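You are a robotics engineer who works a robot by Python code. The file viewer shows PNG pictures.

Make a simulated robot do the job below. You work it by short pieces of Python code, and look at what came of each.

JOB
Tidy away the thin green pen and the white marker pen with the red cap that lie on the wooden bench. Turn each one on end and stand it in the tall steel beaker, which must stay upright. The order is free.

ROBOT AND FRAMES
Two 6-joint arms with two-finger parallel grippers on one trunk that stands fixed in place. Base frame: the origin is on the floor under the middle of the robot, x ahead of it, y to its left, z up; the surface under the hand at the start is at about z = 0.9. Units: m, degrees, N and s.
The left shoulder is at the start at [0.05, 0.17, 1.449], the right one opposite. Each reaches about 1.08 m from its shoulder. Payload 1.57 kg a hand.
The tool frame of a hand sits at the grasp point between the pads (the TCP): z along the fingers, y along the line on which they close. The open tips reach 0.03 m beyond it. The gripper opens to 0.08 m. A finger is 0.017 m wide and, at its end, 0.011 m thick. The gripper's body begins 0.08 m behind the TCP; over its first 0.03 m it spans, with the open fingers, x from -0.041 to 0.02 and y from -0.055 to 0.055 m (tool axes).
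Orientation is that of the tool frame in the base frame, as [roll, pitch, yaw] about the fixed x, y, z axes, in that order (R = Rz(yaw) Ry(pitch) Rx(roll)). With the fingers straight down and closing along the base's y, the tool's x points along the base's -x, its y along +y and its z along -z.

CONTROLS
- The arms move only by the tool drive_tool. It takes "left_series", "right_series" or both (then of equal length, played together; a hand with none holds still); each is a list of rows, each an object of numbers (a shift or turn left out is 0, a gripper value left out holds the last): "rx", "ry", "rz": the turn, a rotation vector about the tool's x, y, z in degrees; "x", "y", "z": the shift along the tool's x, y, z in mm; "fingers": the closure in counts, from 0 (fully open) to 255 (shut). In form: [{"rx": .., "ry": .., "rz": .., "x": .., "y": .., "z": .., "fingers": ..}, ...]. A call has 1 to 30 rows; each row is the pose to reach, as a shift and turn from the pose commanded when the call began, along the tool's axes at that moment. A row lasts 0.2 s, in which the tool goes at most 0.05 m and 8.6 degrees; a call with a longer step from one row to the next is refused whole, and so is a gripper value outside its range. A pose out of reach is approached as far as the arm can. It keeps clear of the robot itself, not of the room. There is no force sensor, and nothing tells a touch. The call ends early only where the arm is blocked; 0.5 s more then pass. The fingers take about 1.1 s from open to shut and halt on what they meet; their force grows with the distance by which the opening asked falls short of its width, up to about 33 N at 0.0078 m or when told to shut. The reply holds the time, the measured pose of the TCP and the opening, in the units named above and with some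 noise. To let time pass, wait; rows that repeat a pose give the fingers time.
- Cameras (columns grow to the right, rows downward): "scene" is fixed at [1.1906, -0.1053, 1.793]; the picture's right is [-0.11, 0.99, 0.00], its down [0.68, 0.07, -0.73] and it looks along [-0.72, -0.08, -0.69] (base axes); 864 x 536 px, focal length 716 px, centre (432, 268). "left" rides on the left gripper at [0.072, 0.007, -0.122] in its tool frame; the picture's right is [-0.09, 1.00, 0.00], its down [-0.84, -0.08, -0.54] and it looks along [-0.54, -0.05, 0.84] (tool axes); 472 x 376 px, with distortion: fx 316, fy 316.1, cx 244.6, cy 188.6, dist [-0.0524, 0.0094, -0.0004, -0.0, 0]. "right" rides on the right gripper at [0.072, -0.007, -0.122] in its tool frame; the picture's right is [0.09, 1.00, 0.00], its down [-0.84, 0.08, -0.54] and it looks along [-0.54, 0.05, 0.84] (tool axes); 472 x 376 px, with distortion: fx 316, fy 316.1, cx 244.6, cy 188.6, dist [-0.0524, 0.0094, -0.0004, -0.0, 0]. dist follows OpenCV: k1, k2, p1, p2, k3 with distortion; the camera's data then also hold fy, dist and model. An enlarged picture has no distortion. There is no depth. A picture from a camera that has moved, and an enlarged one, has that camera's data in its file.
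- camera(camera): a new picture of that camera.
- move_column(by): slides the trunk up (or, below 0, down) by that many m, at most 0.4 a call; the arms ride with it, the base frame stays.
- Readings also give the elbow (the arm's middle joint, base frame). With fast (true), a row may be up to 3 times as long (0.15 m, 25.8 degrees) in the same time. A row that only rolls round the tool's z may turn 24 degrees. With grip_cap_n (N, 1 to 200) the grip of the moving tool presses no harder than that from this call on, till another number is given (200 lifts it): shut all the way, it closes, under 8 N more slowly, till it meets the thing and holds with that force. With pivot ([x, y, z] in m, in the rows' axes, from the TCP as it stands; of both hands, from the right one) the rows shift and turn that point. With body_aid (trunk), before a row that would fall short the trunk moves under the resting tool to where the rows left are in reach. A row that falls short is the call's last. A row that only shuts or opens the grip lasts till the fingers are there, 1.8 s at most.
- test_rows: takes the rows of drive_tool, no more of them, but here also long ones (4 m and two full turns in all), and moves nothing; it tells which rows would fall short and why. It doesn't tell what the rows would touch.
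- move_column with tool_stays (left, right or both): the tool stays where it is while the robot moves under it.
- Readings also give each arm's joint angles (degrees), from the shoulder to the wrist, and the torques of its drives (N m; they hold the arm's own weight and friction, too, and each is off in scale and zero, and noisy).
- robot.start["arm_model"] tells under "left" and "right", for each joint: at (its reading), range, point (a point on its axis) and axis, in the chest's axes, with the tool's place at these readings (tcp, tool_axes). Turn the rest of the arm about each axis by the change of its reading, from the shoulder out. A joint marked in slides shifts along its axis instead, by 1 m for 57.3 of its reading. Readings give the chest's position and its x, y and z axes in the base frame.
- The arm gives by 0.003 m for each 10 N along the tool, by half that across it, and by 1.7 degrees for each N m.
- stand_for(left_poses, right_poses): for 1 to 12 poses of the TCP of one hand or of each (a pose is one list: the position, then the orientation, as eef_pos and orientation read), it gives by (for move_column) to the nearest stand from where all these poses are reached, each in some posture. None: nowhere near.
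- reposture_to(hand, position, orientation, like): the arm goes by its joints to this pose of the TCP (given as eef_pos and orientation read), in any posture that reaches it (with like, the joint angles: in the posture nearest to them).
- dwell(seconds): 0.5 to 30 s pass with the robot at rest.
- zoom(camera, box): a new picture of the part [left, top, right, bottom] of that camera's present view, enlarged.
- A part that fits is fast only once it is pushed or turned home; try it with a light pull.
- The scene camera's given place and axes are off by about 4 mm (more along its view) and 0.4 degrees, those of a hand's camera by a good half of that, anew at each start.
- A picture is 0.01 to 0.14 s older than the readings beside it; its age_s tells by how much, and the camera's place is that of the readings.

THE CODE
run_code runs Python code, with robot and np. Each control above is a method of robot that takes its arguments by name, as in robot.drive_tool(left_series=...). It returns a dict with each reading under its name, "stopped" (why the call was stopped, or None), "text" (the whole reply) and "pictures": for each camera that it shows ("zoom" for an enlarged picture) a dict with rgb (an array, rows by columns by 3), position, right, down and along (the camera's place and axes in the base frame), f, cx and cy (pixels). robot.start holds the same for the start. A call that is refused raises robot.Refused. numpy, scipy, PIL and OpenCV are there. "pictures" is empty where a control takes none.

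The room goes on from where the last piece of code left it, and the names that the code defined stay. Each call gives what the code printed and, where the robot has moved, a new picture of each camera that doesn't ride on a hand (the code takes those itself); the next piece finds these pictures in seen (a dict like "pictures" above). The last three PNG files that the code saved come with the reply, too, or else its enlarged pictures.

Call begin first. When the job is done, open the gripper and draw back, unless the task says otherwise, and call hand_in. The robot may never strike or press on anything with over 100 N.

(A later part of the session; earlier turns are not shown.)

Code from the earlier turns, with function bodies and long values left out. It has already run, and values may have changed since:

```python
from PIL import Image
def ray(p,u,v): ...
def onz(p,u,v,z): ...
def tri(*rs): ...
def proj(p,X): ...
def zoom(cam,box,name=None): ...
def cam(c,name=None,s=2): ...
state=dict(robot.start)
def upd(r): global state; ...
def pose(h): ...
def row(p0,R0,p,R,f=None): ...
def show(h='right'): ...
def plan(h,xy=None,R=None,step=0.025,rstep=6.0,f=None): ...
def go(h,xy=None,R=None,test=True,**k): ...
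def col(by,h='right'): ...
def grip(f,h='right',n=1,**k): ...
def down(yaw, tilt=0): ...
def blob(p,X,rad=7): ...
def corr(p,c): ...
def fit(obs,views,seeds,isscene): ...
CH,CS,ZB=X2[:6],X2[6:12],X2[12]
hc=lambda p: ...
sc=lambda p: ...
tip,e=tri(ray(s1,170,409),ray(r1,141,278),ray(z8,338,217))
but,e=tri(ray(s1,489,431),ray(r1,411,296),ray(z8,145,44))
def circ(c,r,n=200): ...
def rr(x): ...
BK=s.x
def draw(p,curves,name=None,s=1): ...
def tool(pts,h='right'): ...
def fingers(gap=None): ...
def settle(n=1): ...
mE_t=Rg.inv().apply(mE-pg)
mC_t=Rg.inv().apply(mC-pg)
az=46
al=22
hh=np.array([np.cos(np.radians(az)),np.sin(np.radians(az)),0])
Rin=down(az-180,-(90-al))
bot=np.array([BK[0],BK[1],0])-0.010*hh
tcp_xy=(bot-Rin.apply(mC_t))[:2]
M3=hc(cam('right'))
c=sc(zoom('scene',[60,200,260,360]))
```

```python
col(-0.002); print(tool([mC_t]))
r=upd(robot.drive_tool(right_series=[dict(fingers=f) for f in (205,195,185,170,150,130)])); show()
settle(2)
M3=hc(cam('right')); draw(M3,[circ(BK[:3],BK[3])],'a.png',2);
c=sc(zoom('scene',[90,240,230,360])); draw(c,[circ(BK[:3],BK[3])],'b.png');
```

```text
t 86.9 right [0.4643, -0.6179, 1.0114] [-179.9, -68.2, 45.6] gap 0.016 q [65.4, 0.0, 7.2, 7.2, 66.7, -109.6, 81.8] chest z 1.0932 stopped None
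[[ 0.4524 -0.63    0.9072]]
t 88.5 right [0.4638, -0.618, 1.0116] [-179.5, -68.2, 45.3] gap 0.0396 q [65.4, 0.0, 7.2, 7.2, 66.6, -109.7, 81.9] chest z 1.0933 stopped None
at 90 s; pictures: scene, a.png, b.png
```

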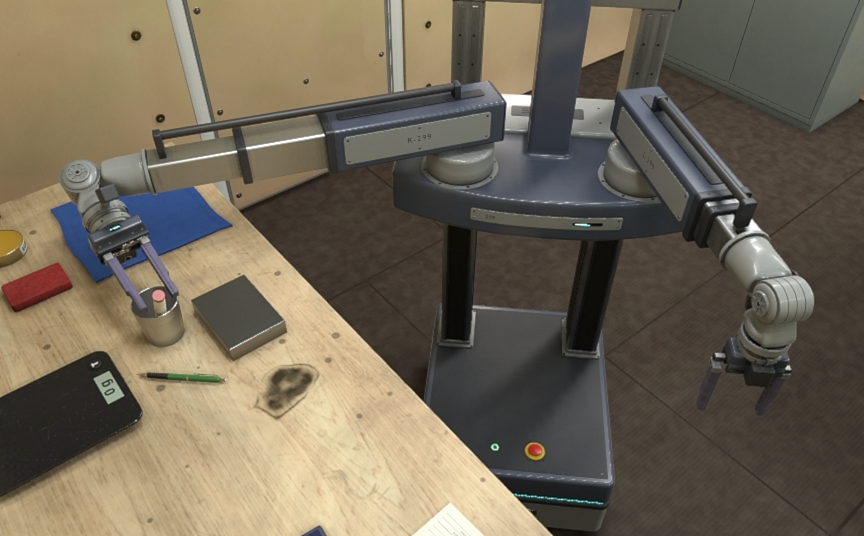

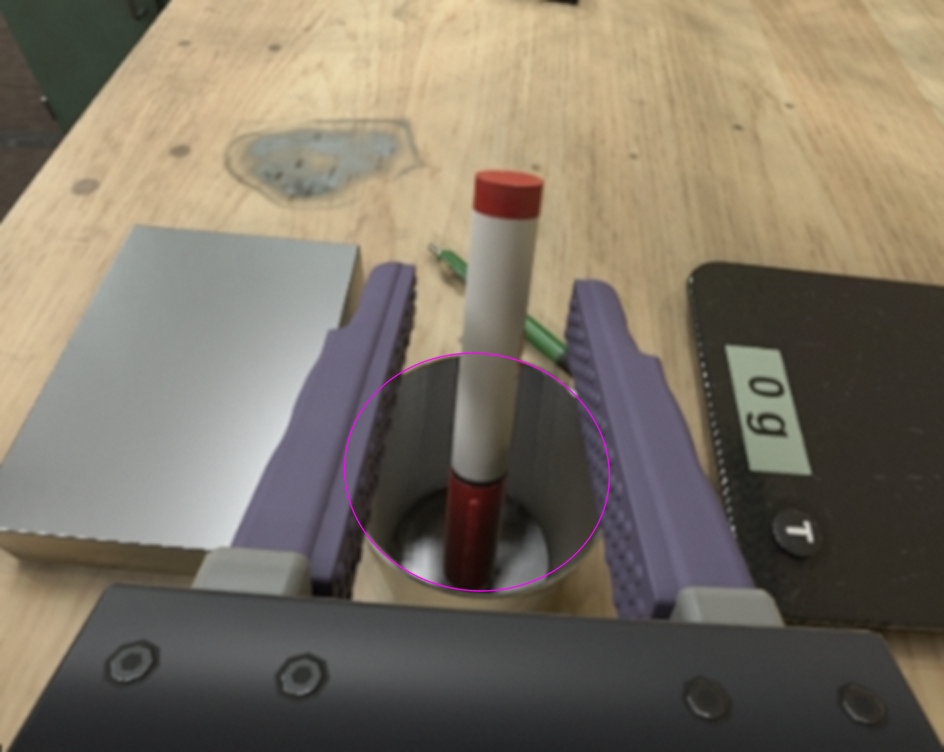

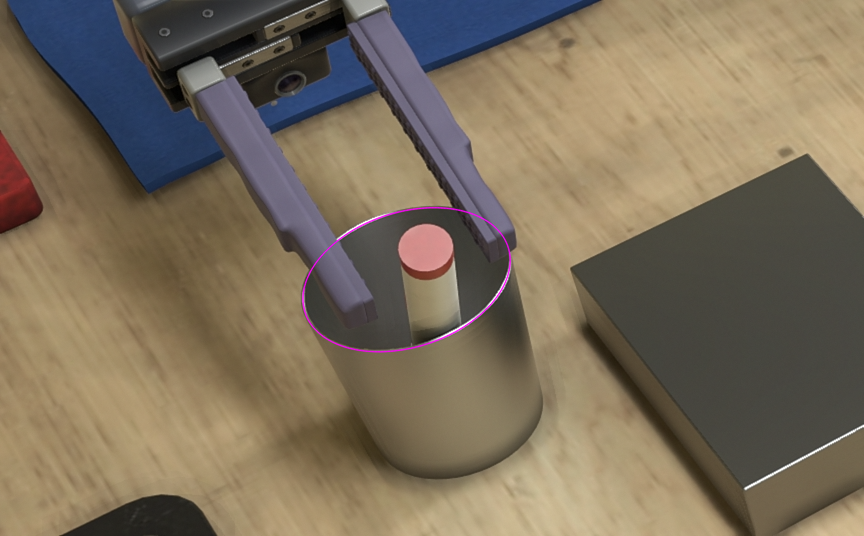

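```python
T1=(M3,c)
col(0.06); col(0.17)
dp=(tip-but)/np.linalg.norm(tip-but); yawp=np.degrees(np.arctan2(dp[1],dp[0])); print(yawp)
gp=tip-dp*0.104
go('right',gp,down(yawp,0),rstep=5)
M3=hc(cam('right')); draw(M3,[circ(BK[:3],BK[3]),np.array([tip,but]),np.array([gp])],'a.png',2);
print('marker top',tri(ray(T1[0],509/2,179/2),ray(T1[1],426,248)))
c=sc(zoom('scene',[90,240,290,400])); draw(c,[circ(BK[:3],BK[3]),np.array([tip,but])],'b.png');
```

```text
t 90.9 right [0.4643, -0.6177, 1.071] [-179.5, -68.2, 45.2] gap 0.0396 q [65.4, 0.0, 7.3, 7.3, 66.7, -109.7, 81.9] chest z 1.1539 stopped None
t 93.1 right [0.4634, -0.6165, 1.2414] [-179.5, -68.1, 45.2] gap 0.0396 q [65.3, 0.0, 7.3, 7.3, 66.5, -109.6, 81.9] chest z 1.3238 stopped None
-88.53507252408191
t 97.2 right [0.5503, -0.5328, 1.104] [179.9, 0.0, 91.8] gap 0.0396 q [36.0, 0.0, 6.2, 6.2, 0.0, -90.0, 52.3] chest z 1.3232 stopped None
marker top (array([ 0.494 , -0.589 ,  1.0284]), [0.0008217594336469563, 0.0008217594336470478])
at 97 s; pictures: scene, a.png, b.png
```

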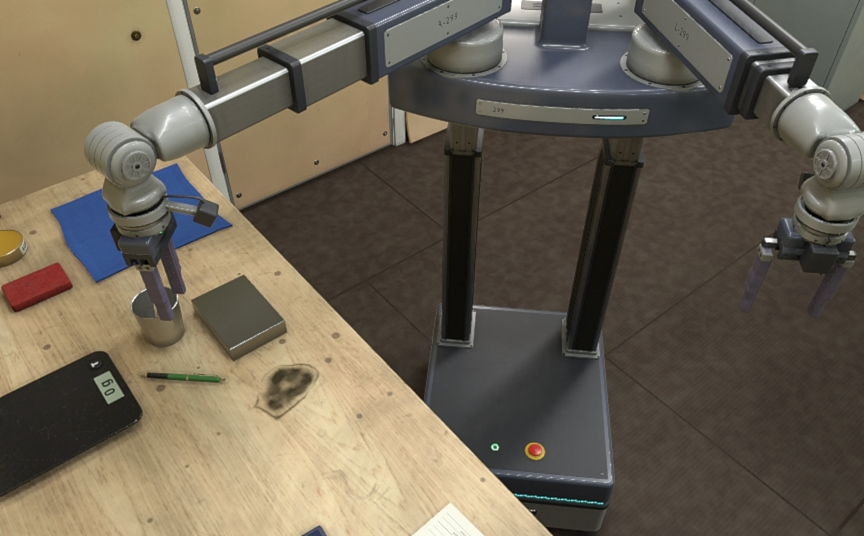

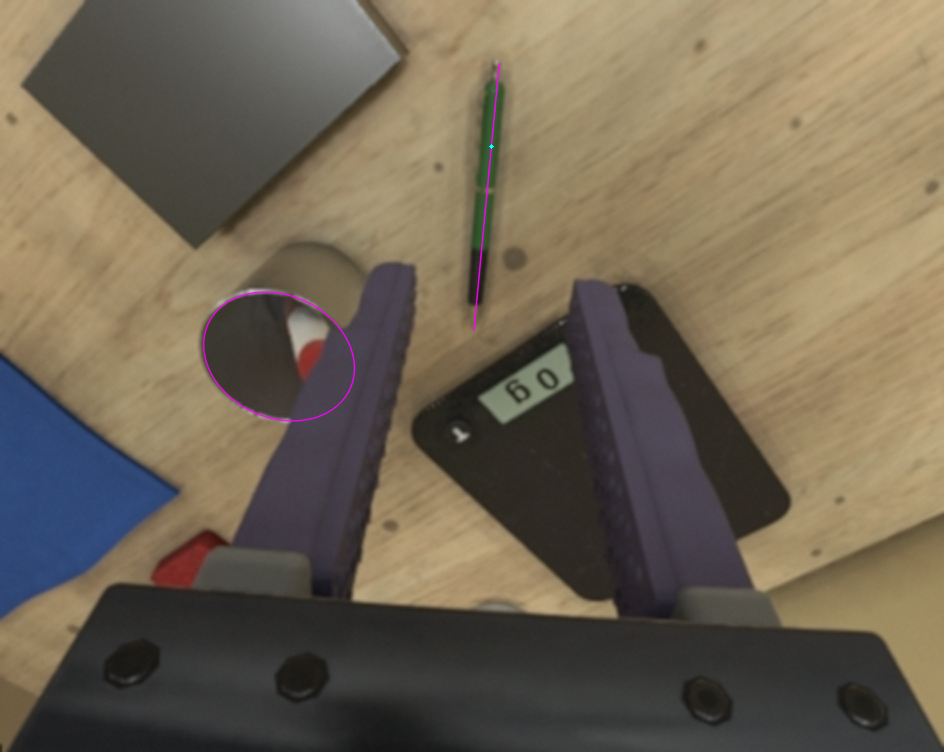

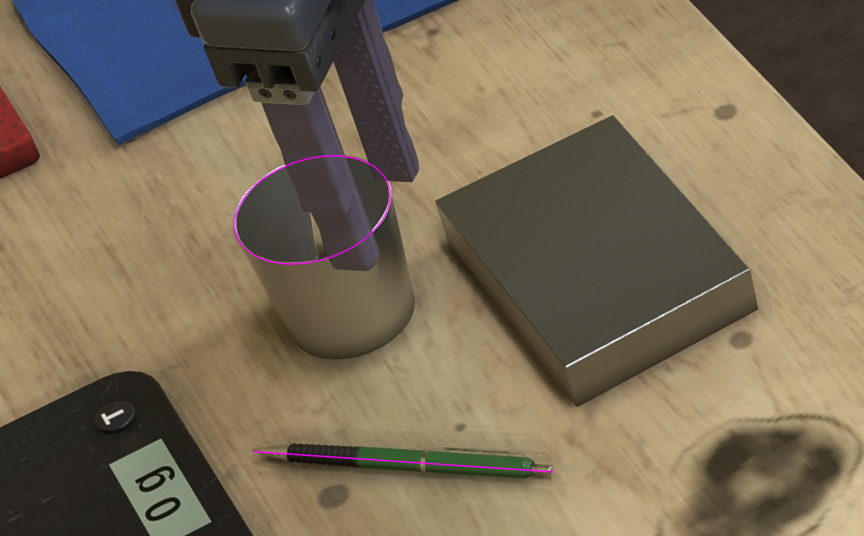

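```python
grip(160)
gp=tip-dp*0.105+np.array([-0.0005,0,0])
go('right',gp,down(yawp,0))
col(0.968-pose('right')[0][2])
go('right',gp,down(yawp,0)); settle(1)
P1=hc(cam('right')); draw(P1,[circ(BK[:3],BK[3]),np.array([tip,but]),np.array([gp])]+fingers(),'a.png',2);
c=sc(zoom('scene',[90,240,290,400])); draw(c,[circ(BK[:3],BK[3]),np.array([tip,but])]+fingers(),'b.png');
```

```text
t 98.1 right [0.5494, -0.5327, 1.1032] [179.9, 0.0, 91.8] gap 0.0302 q [36.0, 0.0, 6.2, 6.2, 0.0, -90.0, 52.2] chest z 1.3232 stopped None
t 98.9 right [0.5472, -0.5297, 1.1037] [-179.9, 0.1, 91.2] gap 0.0302 q [35.8, 0.0, 6.1, 6.1, 0.0, -90.1, 53.0] chest z 1.3232 stopped None
t 101.0 right [0.5475, -0.5281, 0.9695] [-179.9, 0.1, 91.2] gap 0.0302 q [35.7, 0.0, 6.1, 6.1, 0.0, -90.1, 53.0] chest z 1.1887 stopped None
t 101.7 right [0.5477, -0.5284, 0.9694] [-179.9, 0.1, 91.2] gap 0.0302 q [35.7, 0.0, 6.1, 6.1, 0.0, -90.1, 53.0] chest z 1.1887 stopped None
at 102 s; pictures: scene, a.png, b.png
```

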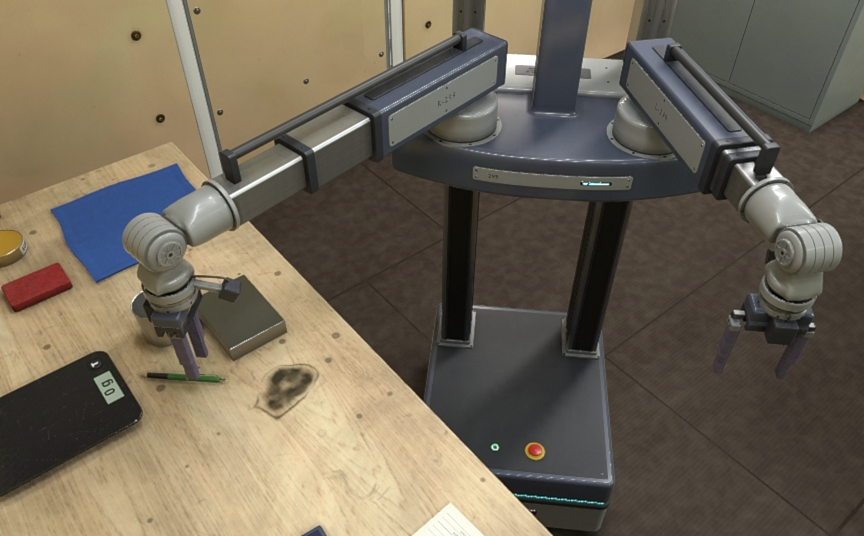

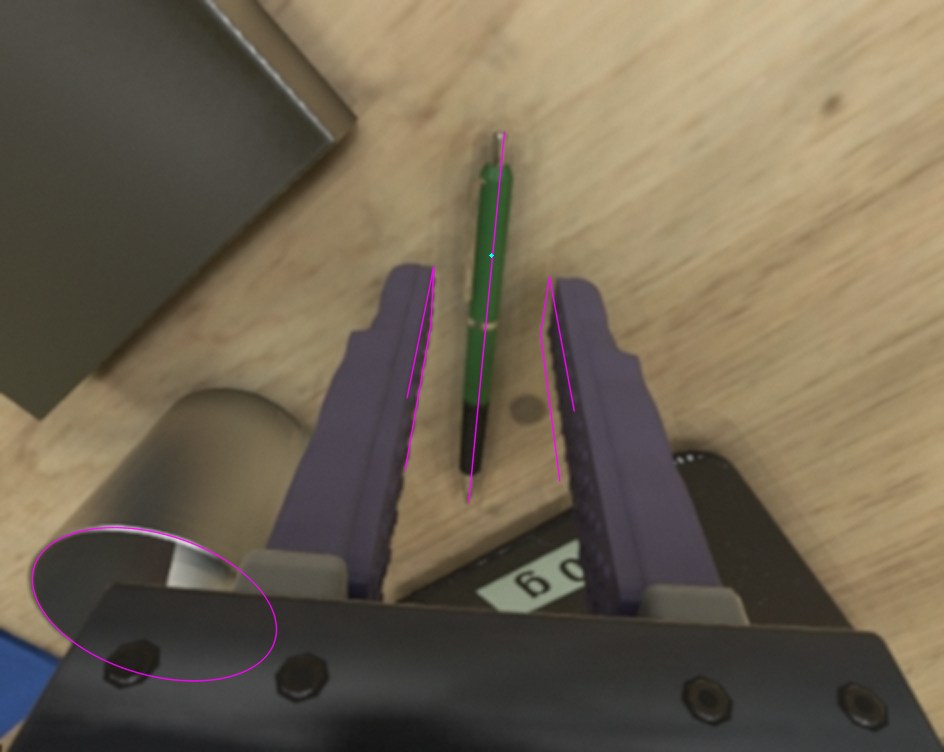

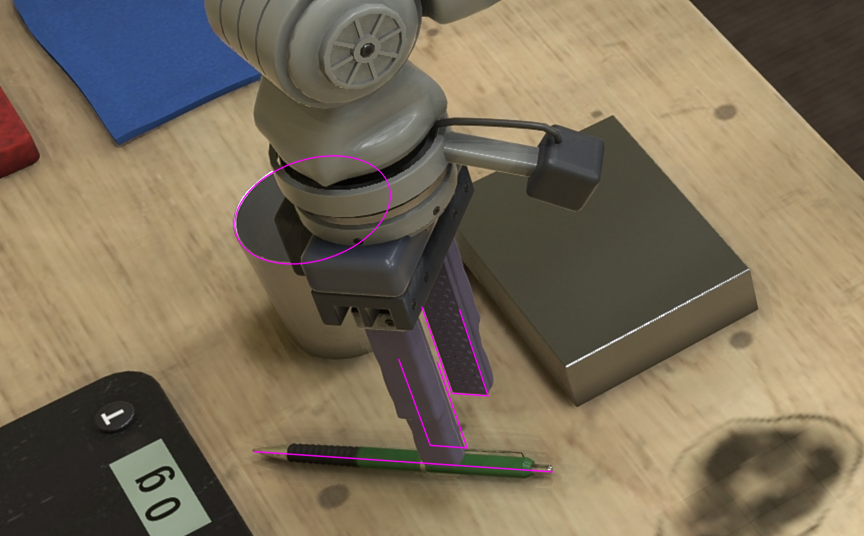

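```python
col(0.940-pose('right')[0][2])
p=settle(1); print(p)
col(0.935-p[2]); p=settle(1); print(p)
if p[2]>0.9335:
    col(0.9328-p[2]); p=settle(1); print(p)
P2=hc(cam('right')); draw(P2,[circ(BK[:3],BK[3]),np.array([tip,but]),np.array([gp])]+fingers(),'a.png',2);
c=sc(zoom('scene',[125,325,245,415])); draw(c,fingers(),'b.png'); print(state['right_joint torques'])
```

```text
t 103.2 right [0.5484, -0.5299, 0.9407] [-179.9, 0.1, 91.2] gap 0.0302 q [35.8, 0.0, 6.1, 6.1, 0.0, -90.1, 52.9] chest z 1.1608 stopped None
[ 0.5485 -0.5299  0.9406]
t 104.4 right [0.5482, -0.5291, 0.9345] [-179.9, 0.1, 91.2] gap 0.0302 q [35.8, 0.0, 6.1, 6.1, 0.0, -90.1, 52.9] chest z 1.1545 stopped None
[ 0.5482 -0.5291  0.9349]
t 105.5 right [0.5487, -0.53, 0.932] [-179.9, 0.1, 91.2] gap 0.0302 q [35.8, 0.0, 6.2, 6.1, 0.0, -90.1, 52.9] chest z 1.1519 stopped None
[ 0.5486 -0.53    0.9322]
[-0.06, 0.0, -0.01, -0.03, 0.02, -0.02, 0.0]
at 106 s; pictures: scene, a.png, b.png
```

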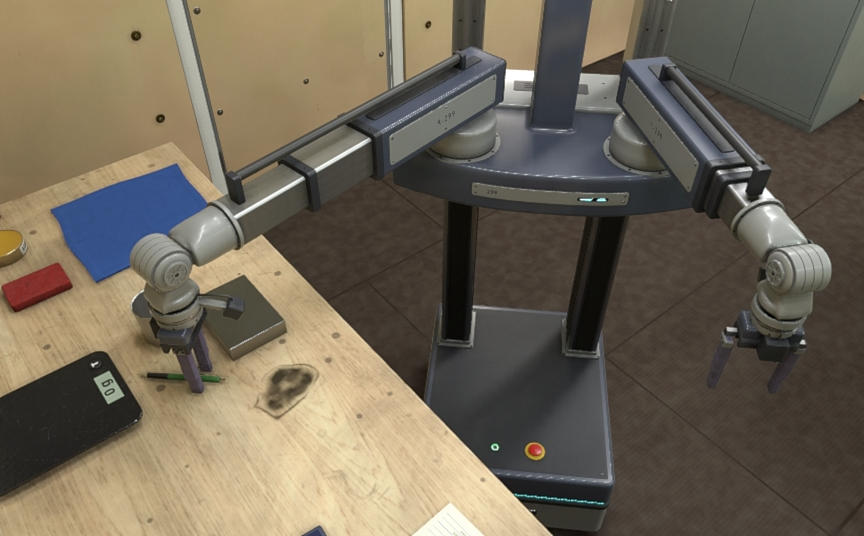

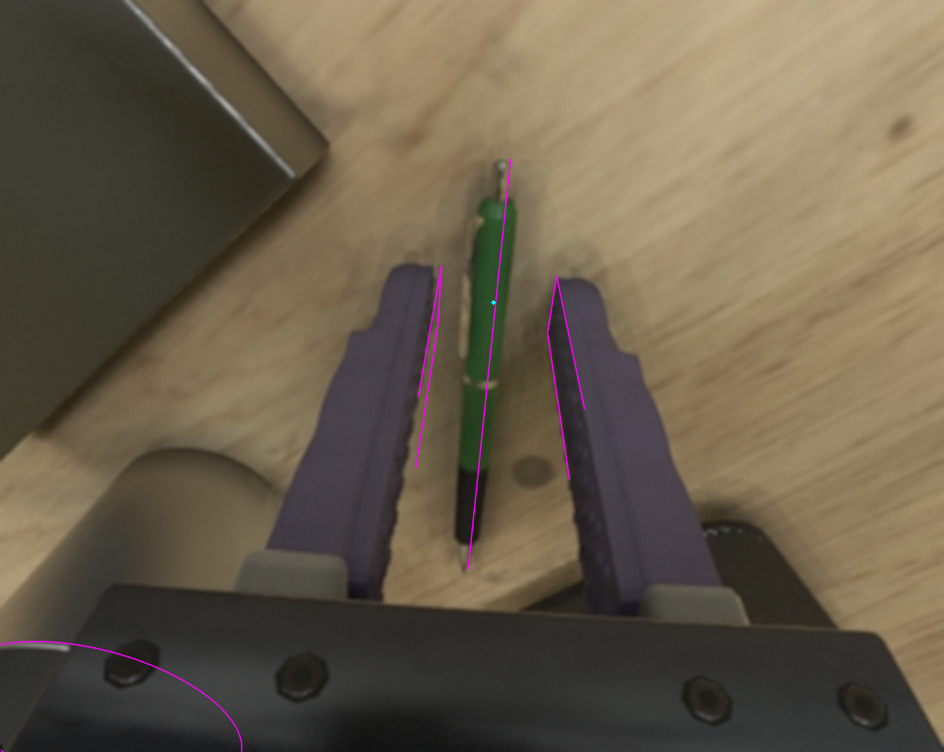

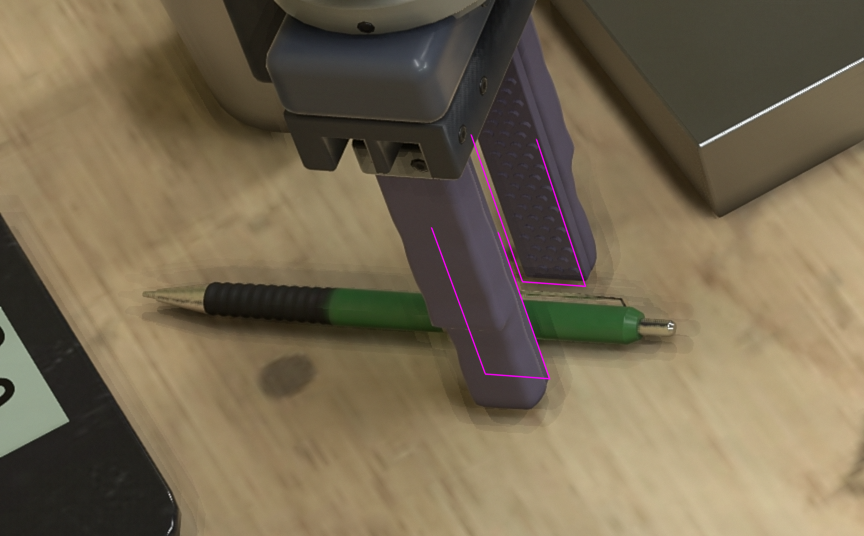

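```python
r=upd(robot.drive_tool(right_series=[dict(fingers=f) for f in (175,190,200,210,220,235,255,255)],grip_cap_n=18)); show()
pg=settle(2); show()
Rg=pose('right')[1]
tip_t=Rg.inv().apply(tip+[0,0,0.001]-pg); but_t=Rg.inv().apply(but+[0,0,0.001]-pg); tip_t[1]=but_t[1]=0; print(tip_t,but_t)
col(0.025); settle(1); show()
P3=hc(cam('right')); draw(P3,[tool([tip_t,but_t])],'a.png',2);
c=sc(zoom('scene',[125,315,245,405])); draw(c,[tool([tip_t,but_t])],'b.png');
```

```text
t 108.5 right [0.5477, -0.5293, 0.9324] [-179.8, -0.2, 91.4] gap 0.0112 q [35.8, 0.0, 6.2, 6.2, 0.0, -90.2, 52.9] chest z 1.152 stopped None
t 109.6 right [0.5477, -0.5292, 0.9324] [-179.9, -0.2, 91.4] gap 0.0112 q [35.8, 0.0, 6.2, 6.2, 0.1, -90.2, 52.9] chest z 1.152 stopped None
[-0.1052  0.      0.026 ] [0.0369 0.     0.0265]
t 110.6 right [0.5489, -0.5299, 0.9587] [-179.8, -0.2, 91.4] gap 0.0112 q [35.8, 0.0, 6.2, 6.2, 0.1, -90.2, 52.9] chest z 1.1779 stopped None
t 111.1 right [0.5489, -0.5298, 0.9587] [-179.8, -0.2, 91.4] gap 0.0112 q [35.8, 0.0, 6.2, 6.2, 0.1, -90.2, 52.9] chest z 1.1779 stopped None
at 111 s; pictures: scene, a.png, b.png
```

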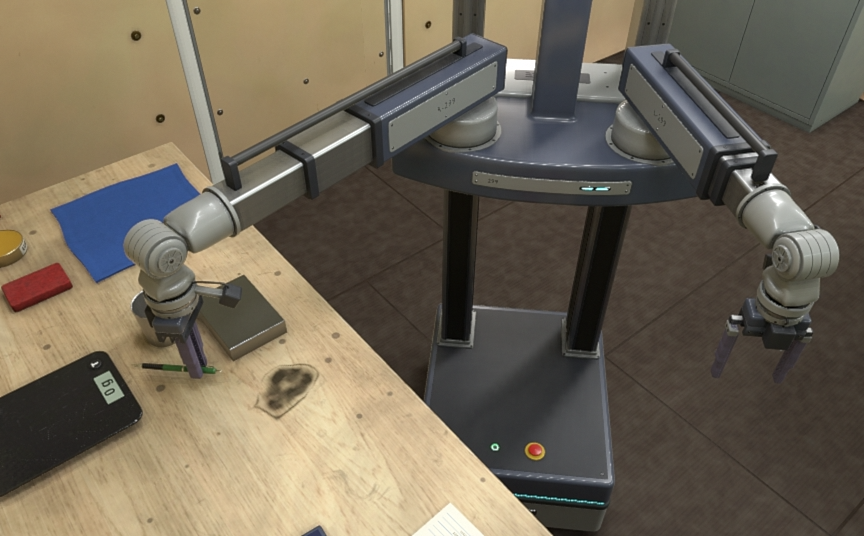

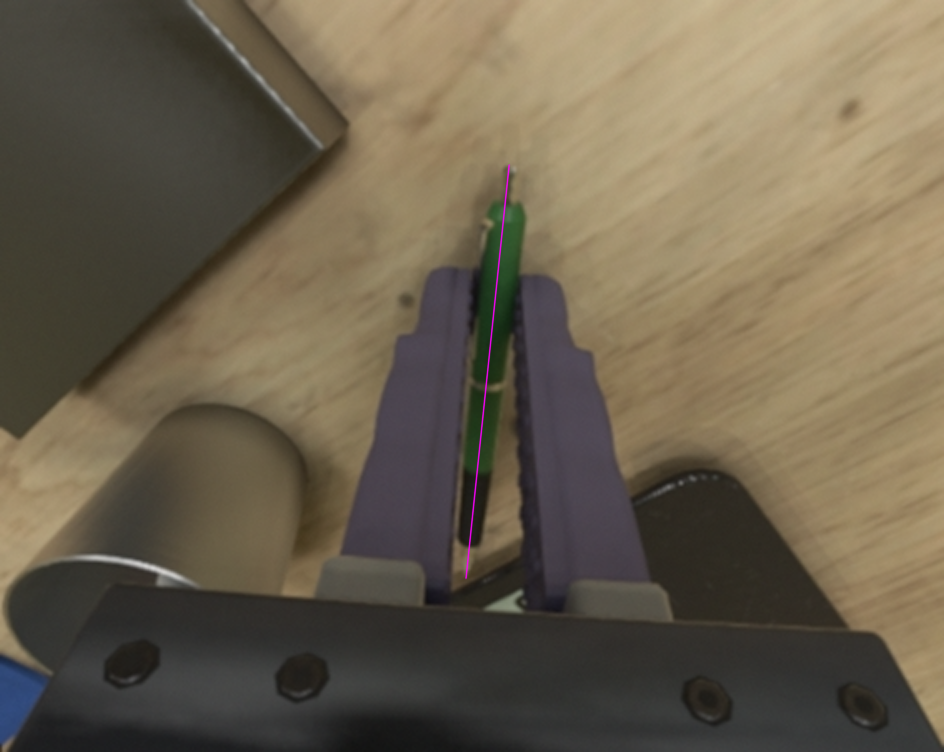

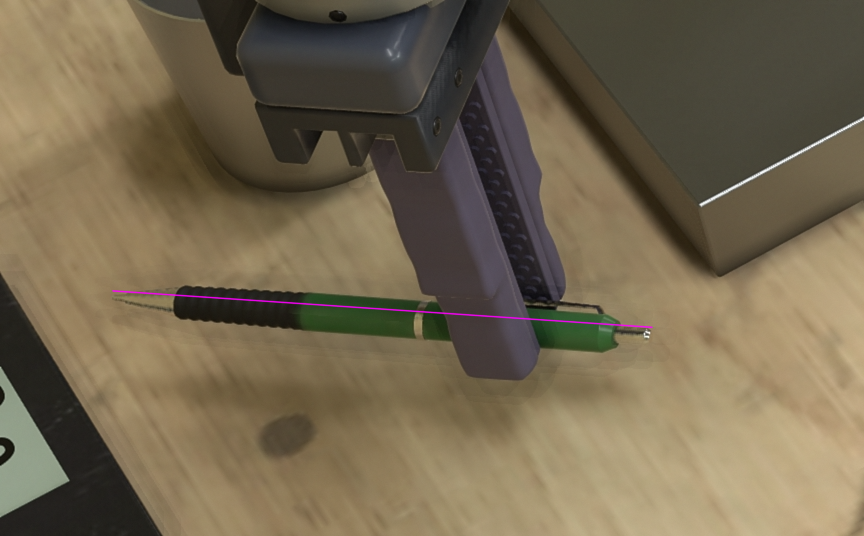

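```python
col(0.165)
az=10; al=14
Rin=down(az-180,-(90-al))
go('right',[0.53,-0.57],down(-125,-35),rstep=4)
Z1=hc(zoom('right',[120,120,340,300],'z1.png'))
go('right',[0.47,-0.64],Rin,rstep=4); settle(1)
print(tool([tip_t,but_t]))
mB=np.array([0.452,-0.630,0.907]); mT=np.array([0.494,-0.589,1.0284])
P3=hc(cam('right')); draw(P3,[tool([tip_t,but_t]),circ(BK[:3],BK[3]),np.array([mB,mT])],'a.png',2);
c=sc(zoom('scene',[20,120,260,360])); draw(c,[tool([tip_t,but_t]),circ(BK[:3],BK[3]),np.array([mB,mT])],'b.png');
draw(Z1,[circ(BK[:3],BK[3]),np.array([mB,mT])],'z1.png',2);
```

```text
t 113.6 right [0.5485, -0.5299, 1.1229] [-179.8, -0.2, 91.4] gap 0.0112 q [35.8, 0.0, 6.2, 6.2, 0.1, -90.2, 52.9] chest z 1.3421 stopped None
t 116.7 right [0.5288, -0.5694, 1.1616] [179.9, -34.9, 55.2] gap 0.0112 q [50.9, 0.0, 7.1, 7.1, 33.9, -99.0, 76.7] chest z 1.3423 stopped None
t 120.6 right [0.4699, -0.6393, 1.2908] [178.9, -76.3, 11.1] gap 0.0112 q [67.5, 0.0, 4.2, 4.2, 75.8, -77.8, 92.7] chest z 1.3423 stopped None
[[ 0.4705 -0.6399  1.1824]
 [ 0.504  -0.6332  1.3203]]
at 121 s; pictures: scene, a.png, b.png, z1.png
```

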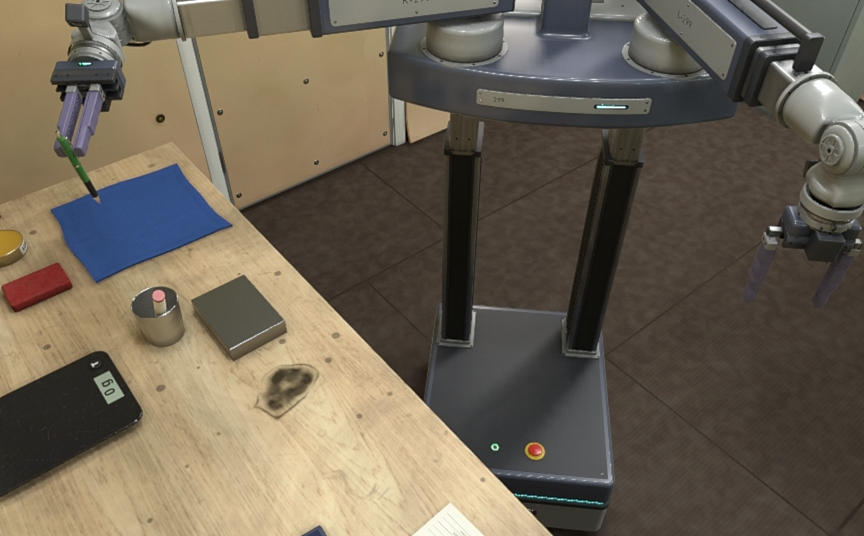

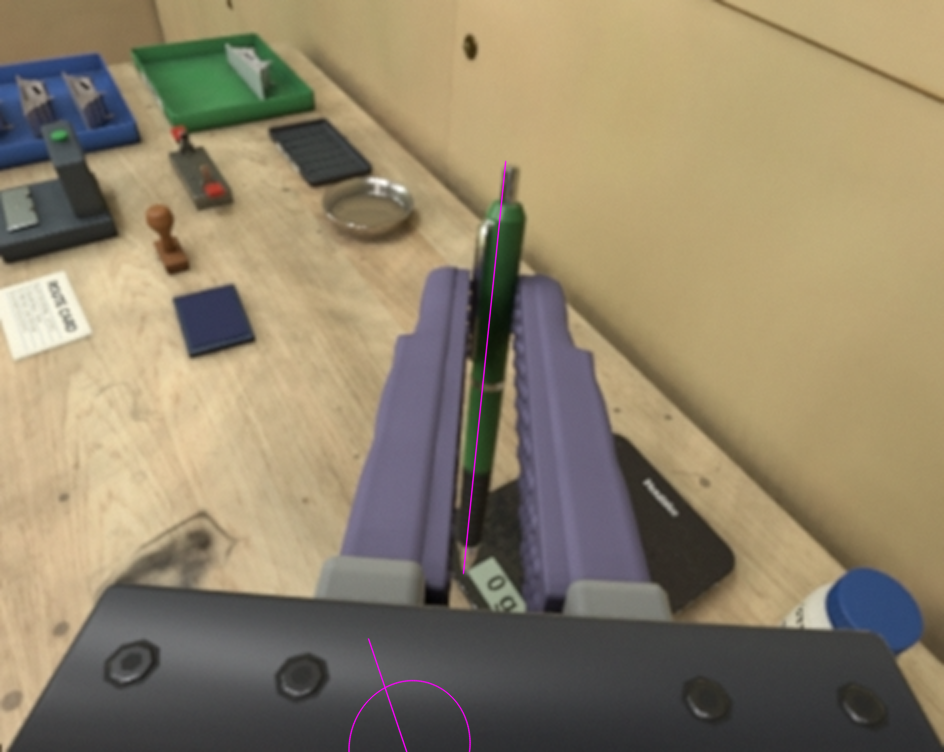

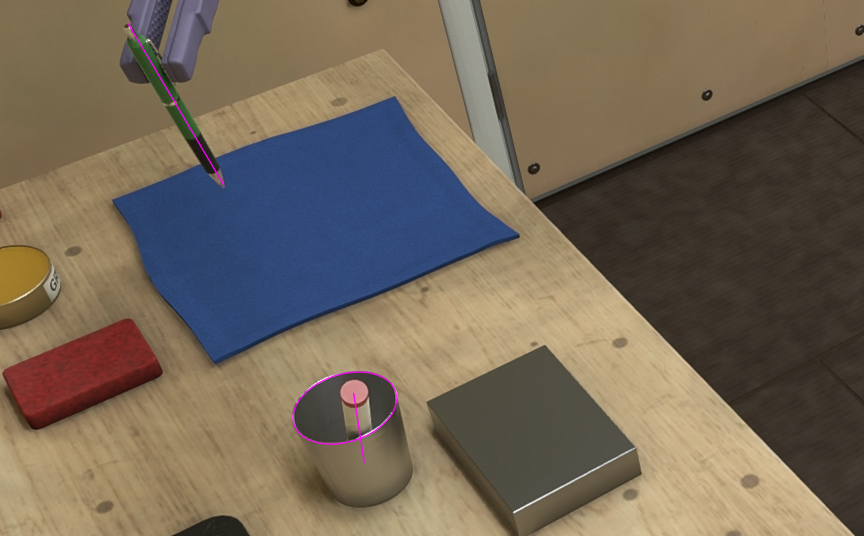

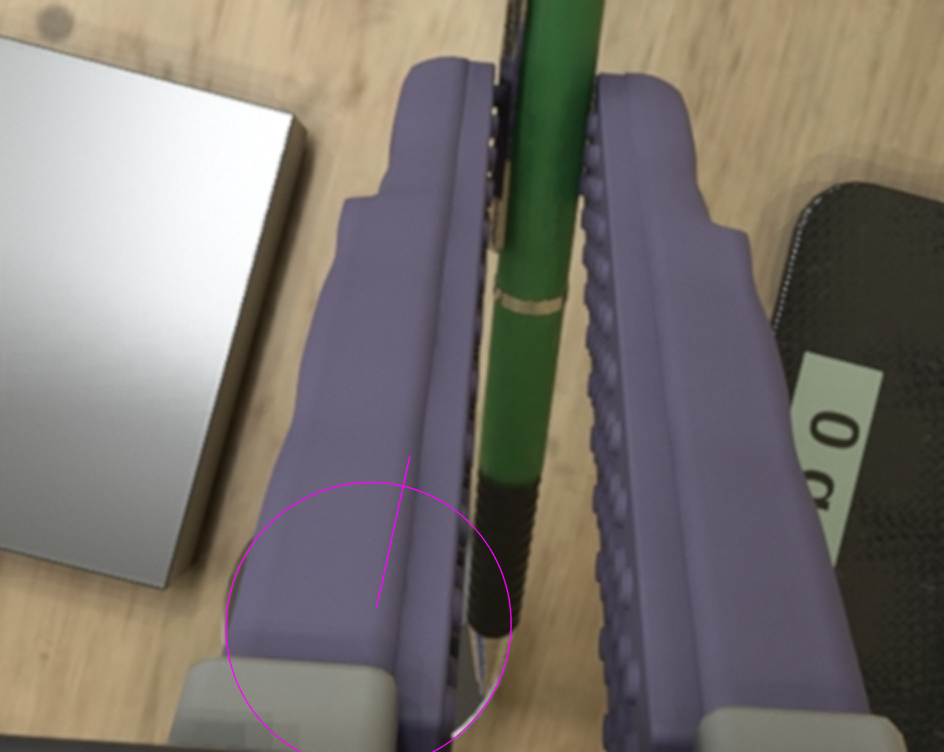

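```python
tip_t[1]=but_t[1]=0.001
def segd(Pts,a,b):
    d=b-a; t=np.clip((Pts-a)@d/(d@d),0,1); return np.linalg.norm(Pts-a-t[:,None]*d,axis=1)
ss=np.linspace(0,1,40); rad=np.minimum(0.001+ss*0.142*0.25,0.0047)
def fpts(g):
    return np.array([[x,s*(g/2+y+(0.004 if (z<0.008 and y>0) else 0)),z] for x in(-.0085,.0085) for y in (0,0.011) for z in np.arange(-0.05,0.0301,0.004) for s in(1,-1)])
def clear(txy,az,al):
    R=down(az-180,-(90-al)); out=[1,1,1]
    for dz in np.arange(0,0.13,0.01):
        p=np.array([txy[0],txy[1],ZB+0.004+dz])-R.apply(tip_t)
        Q=p+R.apply(tip_t+ss[:,None]*(but_t-tip_t))
        out[0]=min(out[0],(segd(Q,mB,mT)-rad-0.0095).min())
        m=Q[:,2]<BK[2]+0.002
        if m.any():
            rw=0.029+(Q[m,2]-ZB)/(BK[2]-ZB)*0.005
            out[1]=min(out[1],(rw-np.linalg.norm(Q[m,:2]-BK[:2],axis=1)-rad[m]).min())
        out[2]=min(out[2],(segd(p+R.apply(fpts(0.022 if dz<0.04 else 0.022)),mB,mT)-0.009).min())
    return np.array(out)
for az,al in [(10,14),(0,14),(0,10),(10,10),(-10,12),(-10,16),(20,12)]:
    best=max(((min(clear(BK[:2]+[dx,dy],az,al)),dx,dy) for dx in np.arange(-0.006,0.016,0.002) for dy in np.arange(-0.026,-0.008,0.002)))
    print(az,al,np.array(best)*1000,clear(BK[:2]+best[1:],az,al)*1000)
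```

```text
10 14 [  4.1966  -4.     -22.    ] [4.1966 4.2059 8.9085]
0 14 [  3.4571  -6.     -22.    ] [ 4.0699  3.4571 12.791 ]
0 10 [  4.6349   2.     -20.    ] [ 4.722   4.6349 11.4306]
10 10 [  4.9876   4.     -20.    ] [5.3041 4.9876 8.4944]
-10 12 [  3.1883  -2.     -20.    ] [ 3.4261  3.1883 15.0705]
-10 16 [  1.9319  -6.     -20.    ] [ 2.3024  1.9319 15.3893]
20 12 [  4.9808   4.     -20.    ] [4.9808 5.4363 5.2834]
at 121 s; pictures: none, as the robot has not moved
```

```python
az,al=10,12
txy=BK[:2]+[0.0,-0.021]; print(clear(txy,az,al)*1000)
Rin=down(az-180,-(90-al))
tcp_xy=txy-Rin.apply(tip_t)[:2]
go('right',tcp_xy,Rin)
col(0.992-tool([tip_t])[0][2]); settle(1)
print(tool([tip_t,but_t]),txy)
P3=hc(cam('right')); draw(P3,[tool([tip_t,but_t]),circ(BK[:3],BK[3]),np.array([mB,mT])],'a.png',2);
c=sc(zoom('scene',[60,200,260,360])); draw(c,[tool([tip_t,but_t]),circ(BK[:3],BK[3]),np.array([mB,mT])],'b.png');
```

```text
[4.4667 4.9095 8.7126]
t 122.1 right [0.4567, -0.6447, 1.2956] [-179.5, -77.9, 9.6] gap 0.0112 q [69.2, 0.0, 4.2, 4.2, 77.7, -79.4, 92.4] chest z 1.3423 stopped None
t 124.9 right [0.4559, -0.6443, 1.1015] [-179.6, -77.9, 9.4] gap 0.0112 q [69.2, 0.0, 4.2, 4.2, 77.6, -79.4, 92.4] chest z 1.1478 stopped None
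[[ 0.4595 -0.6446  0.9931]
 [ 0.4894 -0.6396  1.1319]] [ 0.4595 -0.6442]
at 125 s; pictures: scene, a.png, b.png
```

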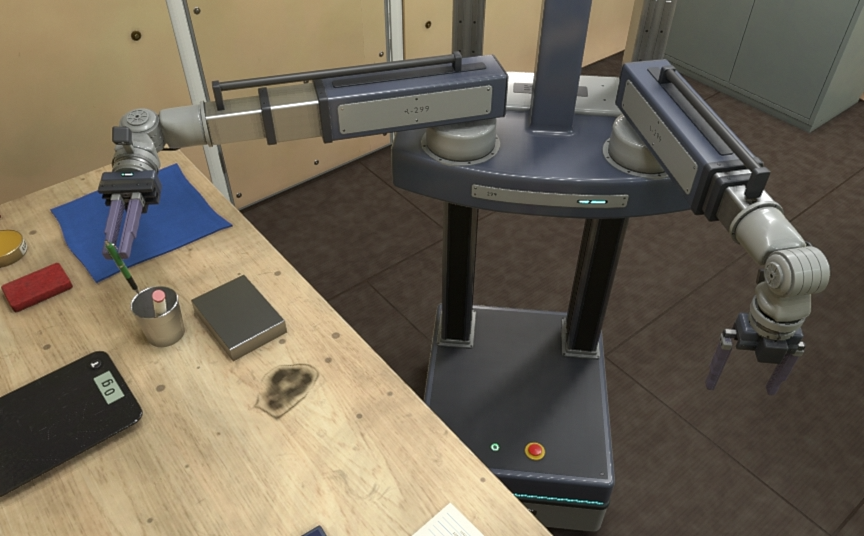

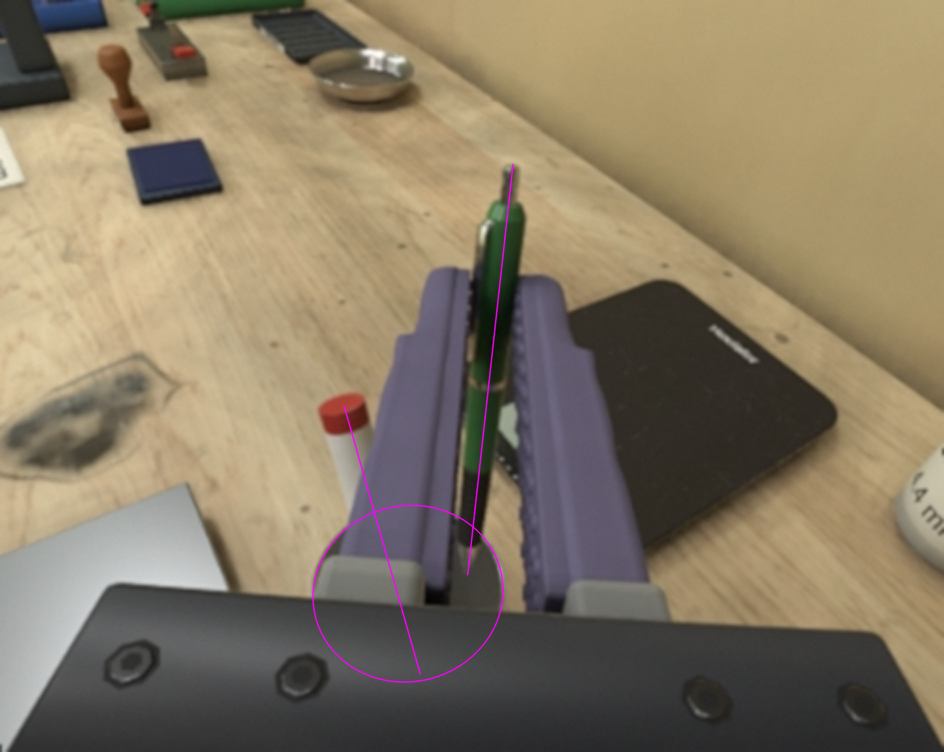

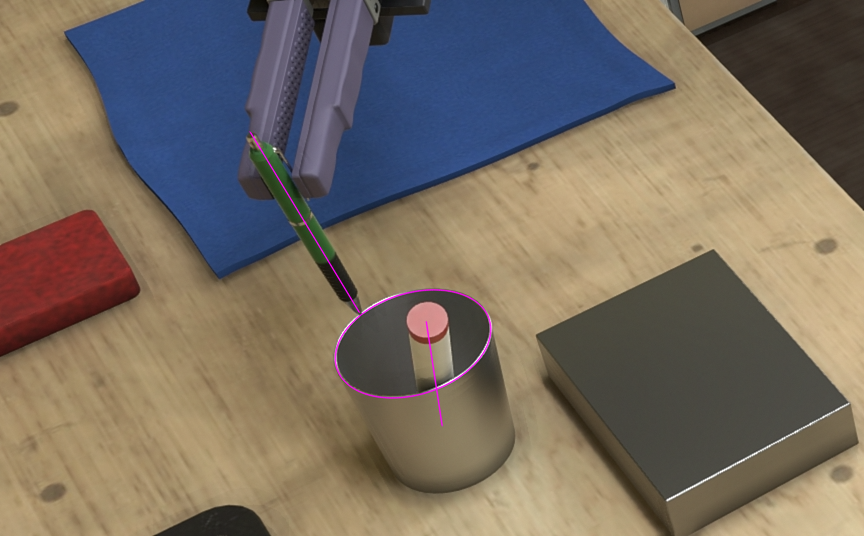

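```python
col(0.955-tool([tip_t])[0][2]); settle(1)
c1=sc(zoom('scene',[90,230,240,360])); 
col(0.918-tool([tip_t])[0][2]); settle(1)
print(tool([tip_t,but_t]),txy)
P3=hc(cam('right')); draw(P3,[tool([tip_t,but_t]),circ(BK[:3],BK[3]),np.array([mB,mT])],'a.png',2);
c=sc(zoom('scene',[90,230,240,360])); draw(c,[tool([tip_t,but_t]),circ(BK[:3],BK[3]),np.array([mB,mT])],'b.png');
```

```text
t 126.3 right [0.4551, -0.6449, 1.0621] [-179.5, -77.9, 9.5] gap 0.0112 q [69.2, 0.0, 4.2, 4.2, 77.7, -79.4, 92.4] chest z 1.1086 stopped None
t 127.9 right [0.4555, -0.6445, 1.0268] [-179.6, -77.8, 9.5] gap 0.0112 q [69.2, 0.0, 4.2, 4.2, 77.6, -79.4, 92.4] chest z 1.0727 stopped None
[[ 0.4589 -0.6446  0.9183]
 [ 0.489  -0.6396  1.057 ]] [ 0.4595 -0.6442]
at 128 s; pictures: scene, a.png, b.png
```

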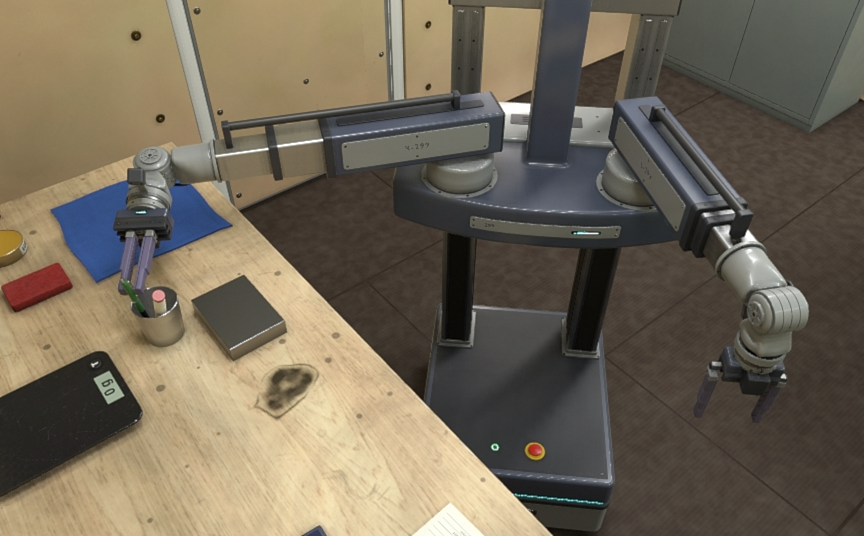

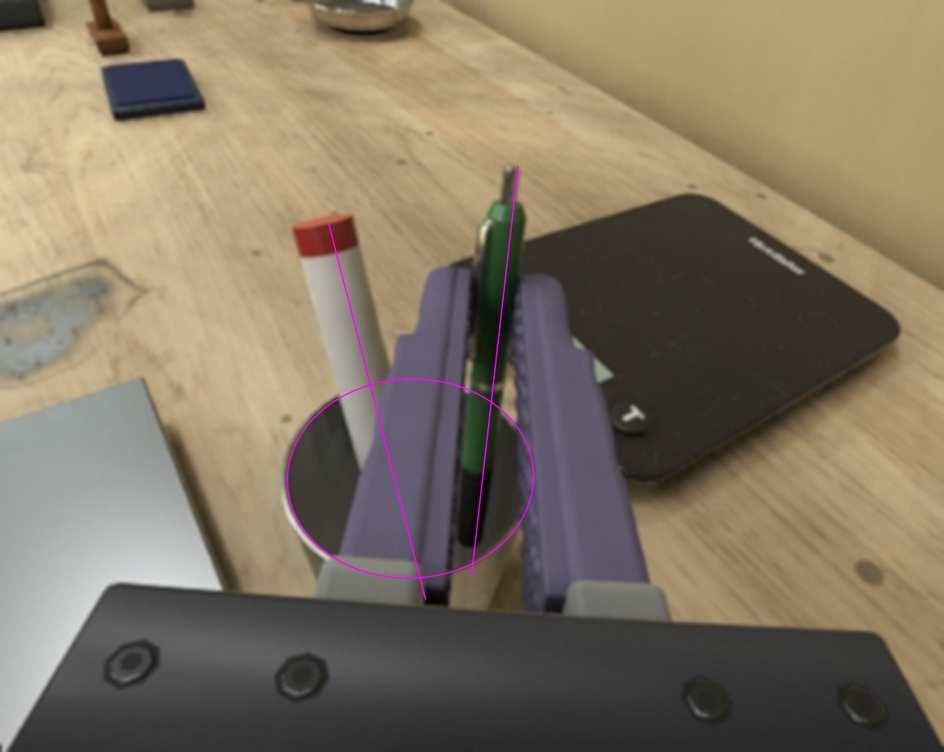

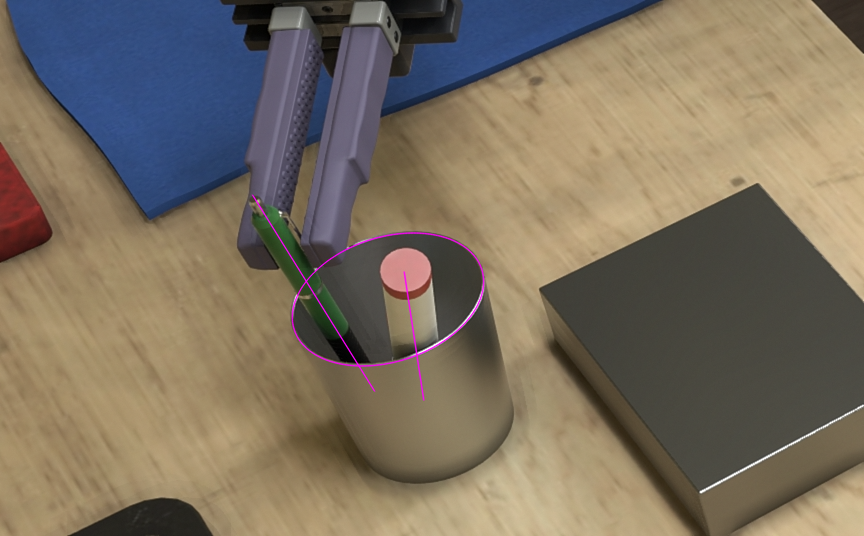

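```python
col(0.9062-tool([tip_t])[0][2]); settle(1)
print(tool([tip_t,but_t]))
r=upd(robot.drive_tool(right_series=[dict(fingers=f) for f in (220,212,204,195,185,180)])); show()
settle(3)
P4=hc(cam('right')); draw(P4,[circ(BK[:3],BK[3])],'a.png',2);
c4=sc(zoom('scene',[90,230,240,360])); draw(c4,[circ(BK[:3],BK[3])],'b.png');
```

```text
t 129.1 right [0.4545, -0.6435, 1.0133] [-179.5, -77.9, 9.5] gap 0.0112 q [69.2, 0.0, 4.2, 4.2, 77.6, -79.4, 92.4] chest z 1.0597 stopped None
[[ 0.4577 -0.6437  0.9055]
 [ 0.4878 -0.6387  1.0442]]
t 131.0 right [0.4565, -0.6441, 1.0139] [-179.2, -77.9, 9.2] gap 0.0221 q [69.2, 0.0, 4.2, 4.2, 77.6, -79.4, 92.4] chest z 1.0607 stopped None
at 133 s; pictures: scene, a.png, b.png
```

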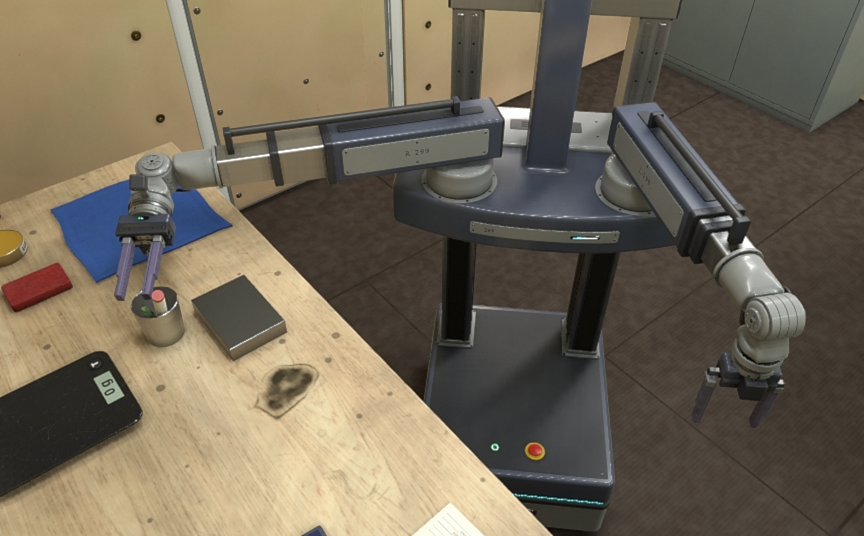

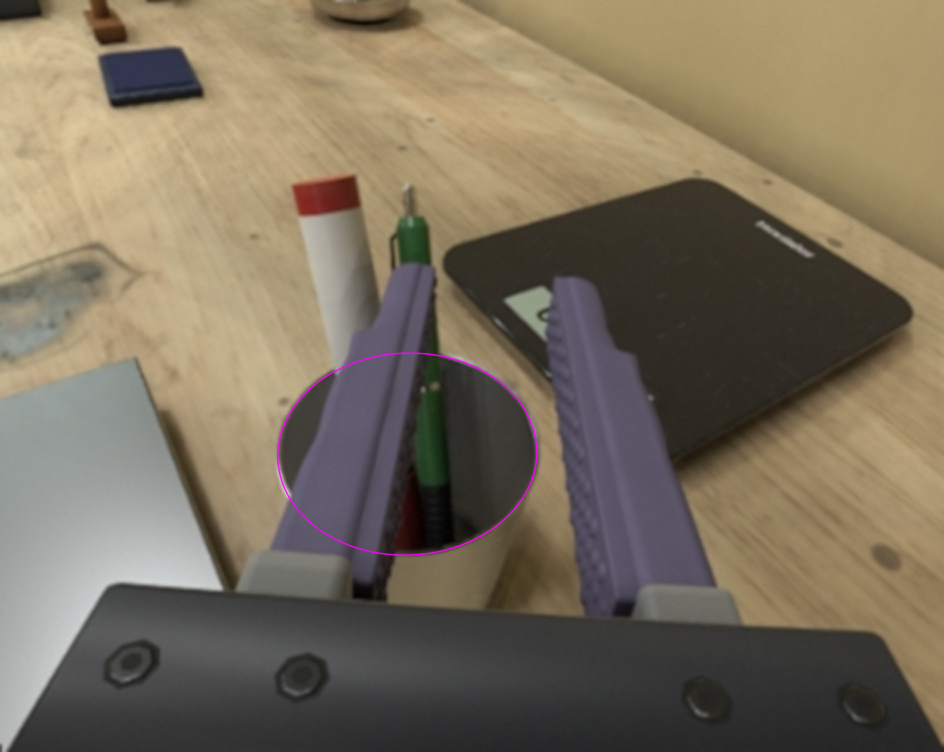

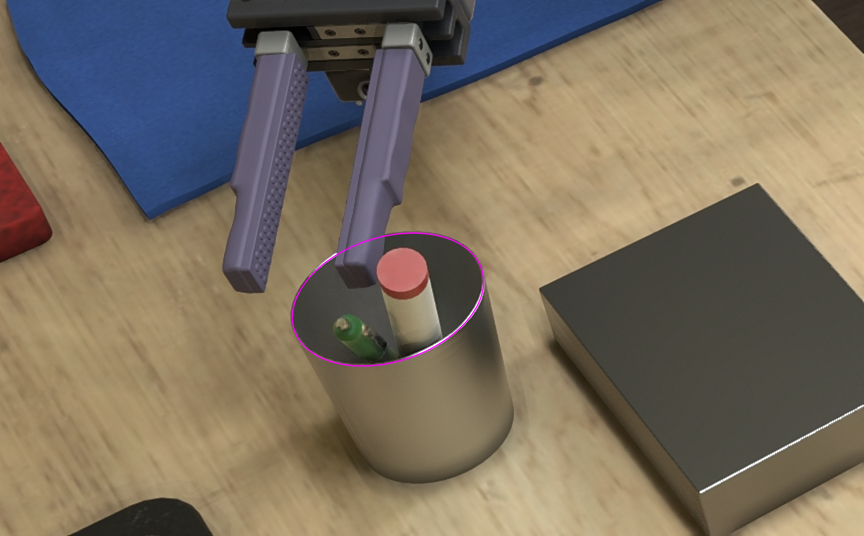

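```python
p,R=pose('right')
go('right',p[:2]-0.035*np.array([np.cos(np.radians(10)),np.sin(np.radians(10))]),R,step=0.01)
col(0.06); grip(0)
F1=hc(cam('right'))
col(0.24)
go('right',[0.44,-0.60],down(-150,-20),rstep=5)
upd(robot.dwell(seconds=3))
F2=hc(cam('right'))
Image.fromarray(np.hstack([draw(F1,[circ(BK[:3],BK[3])]),draw(F2,[circ(BK[:3],BK[3])])])).save('a.png')
u,v=proj(robot.camera(camera='right')['pictures']['right'],[BK[0]+0.015,BK[1]+0.01,0.97])[0]
F3=hc(zoom('right',[int(u-65),int(v-52),int(u+65),int(v+52)])); draw(F3,[],'c.png',2)
c5=sc(zoom('scene',[90,240,240,360])); draw(c5,[circ(BK[:3],BK[3])],'b.png');
```

```text
t 134.2 right [0.4211, -0.649, 1.0159] [-178.1, -78.1, 8.0] gap 0.024 q [72.9, 0.0, 4.0, 4.0, 78.0, -83.0, 91.8] chest z 1.0607 stopped None
t 135.6 right [0.4208, -0.6503, 1.0748] [-178.1, -78.0, 8.0] gap 0.024 q [72.8, 0.0, 4.0, 4.0, 77.9, -83.0, 91.9] chest z 1.1202 stopped None
t 136.8 right [0.4211, -0.6508, 1.0752] [-179.2, -77.9, 9.1] gap 0.08 q [72.8, 0.0, 4.0, 4.0, 77.8, -82.9, 91.6] chest z 1.1212 stopped None
t 140.0 right [0.4205, -0.6504, 1.314] [-179.2, -77.9, 9.1] gap 0.08 q [72.8, 0.0, 4.0, 4.0, 77.8, -83.0, 91.6] chest z 1.3615 stopped None
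t 143.1 right [0.4415, -0.601, 1.1537] [180.0, -20.2, 30.2] gap 0.08 q [55.2, 0.0, 4.9, 4.9, 20.1, -88.4, 94.3] chest z 1.3615 stopped None
at 146 s; pictures: scene, a.png, c.png, b.png
```

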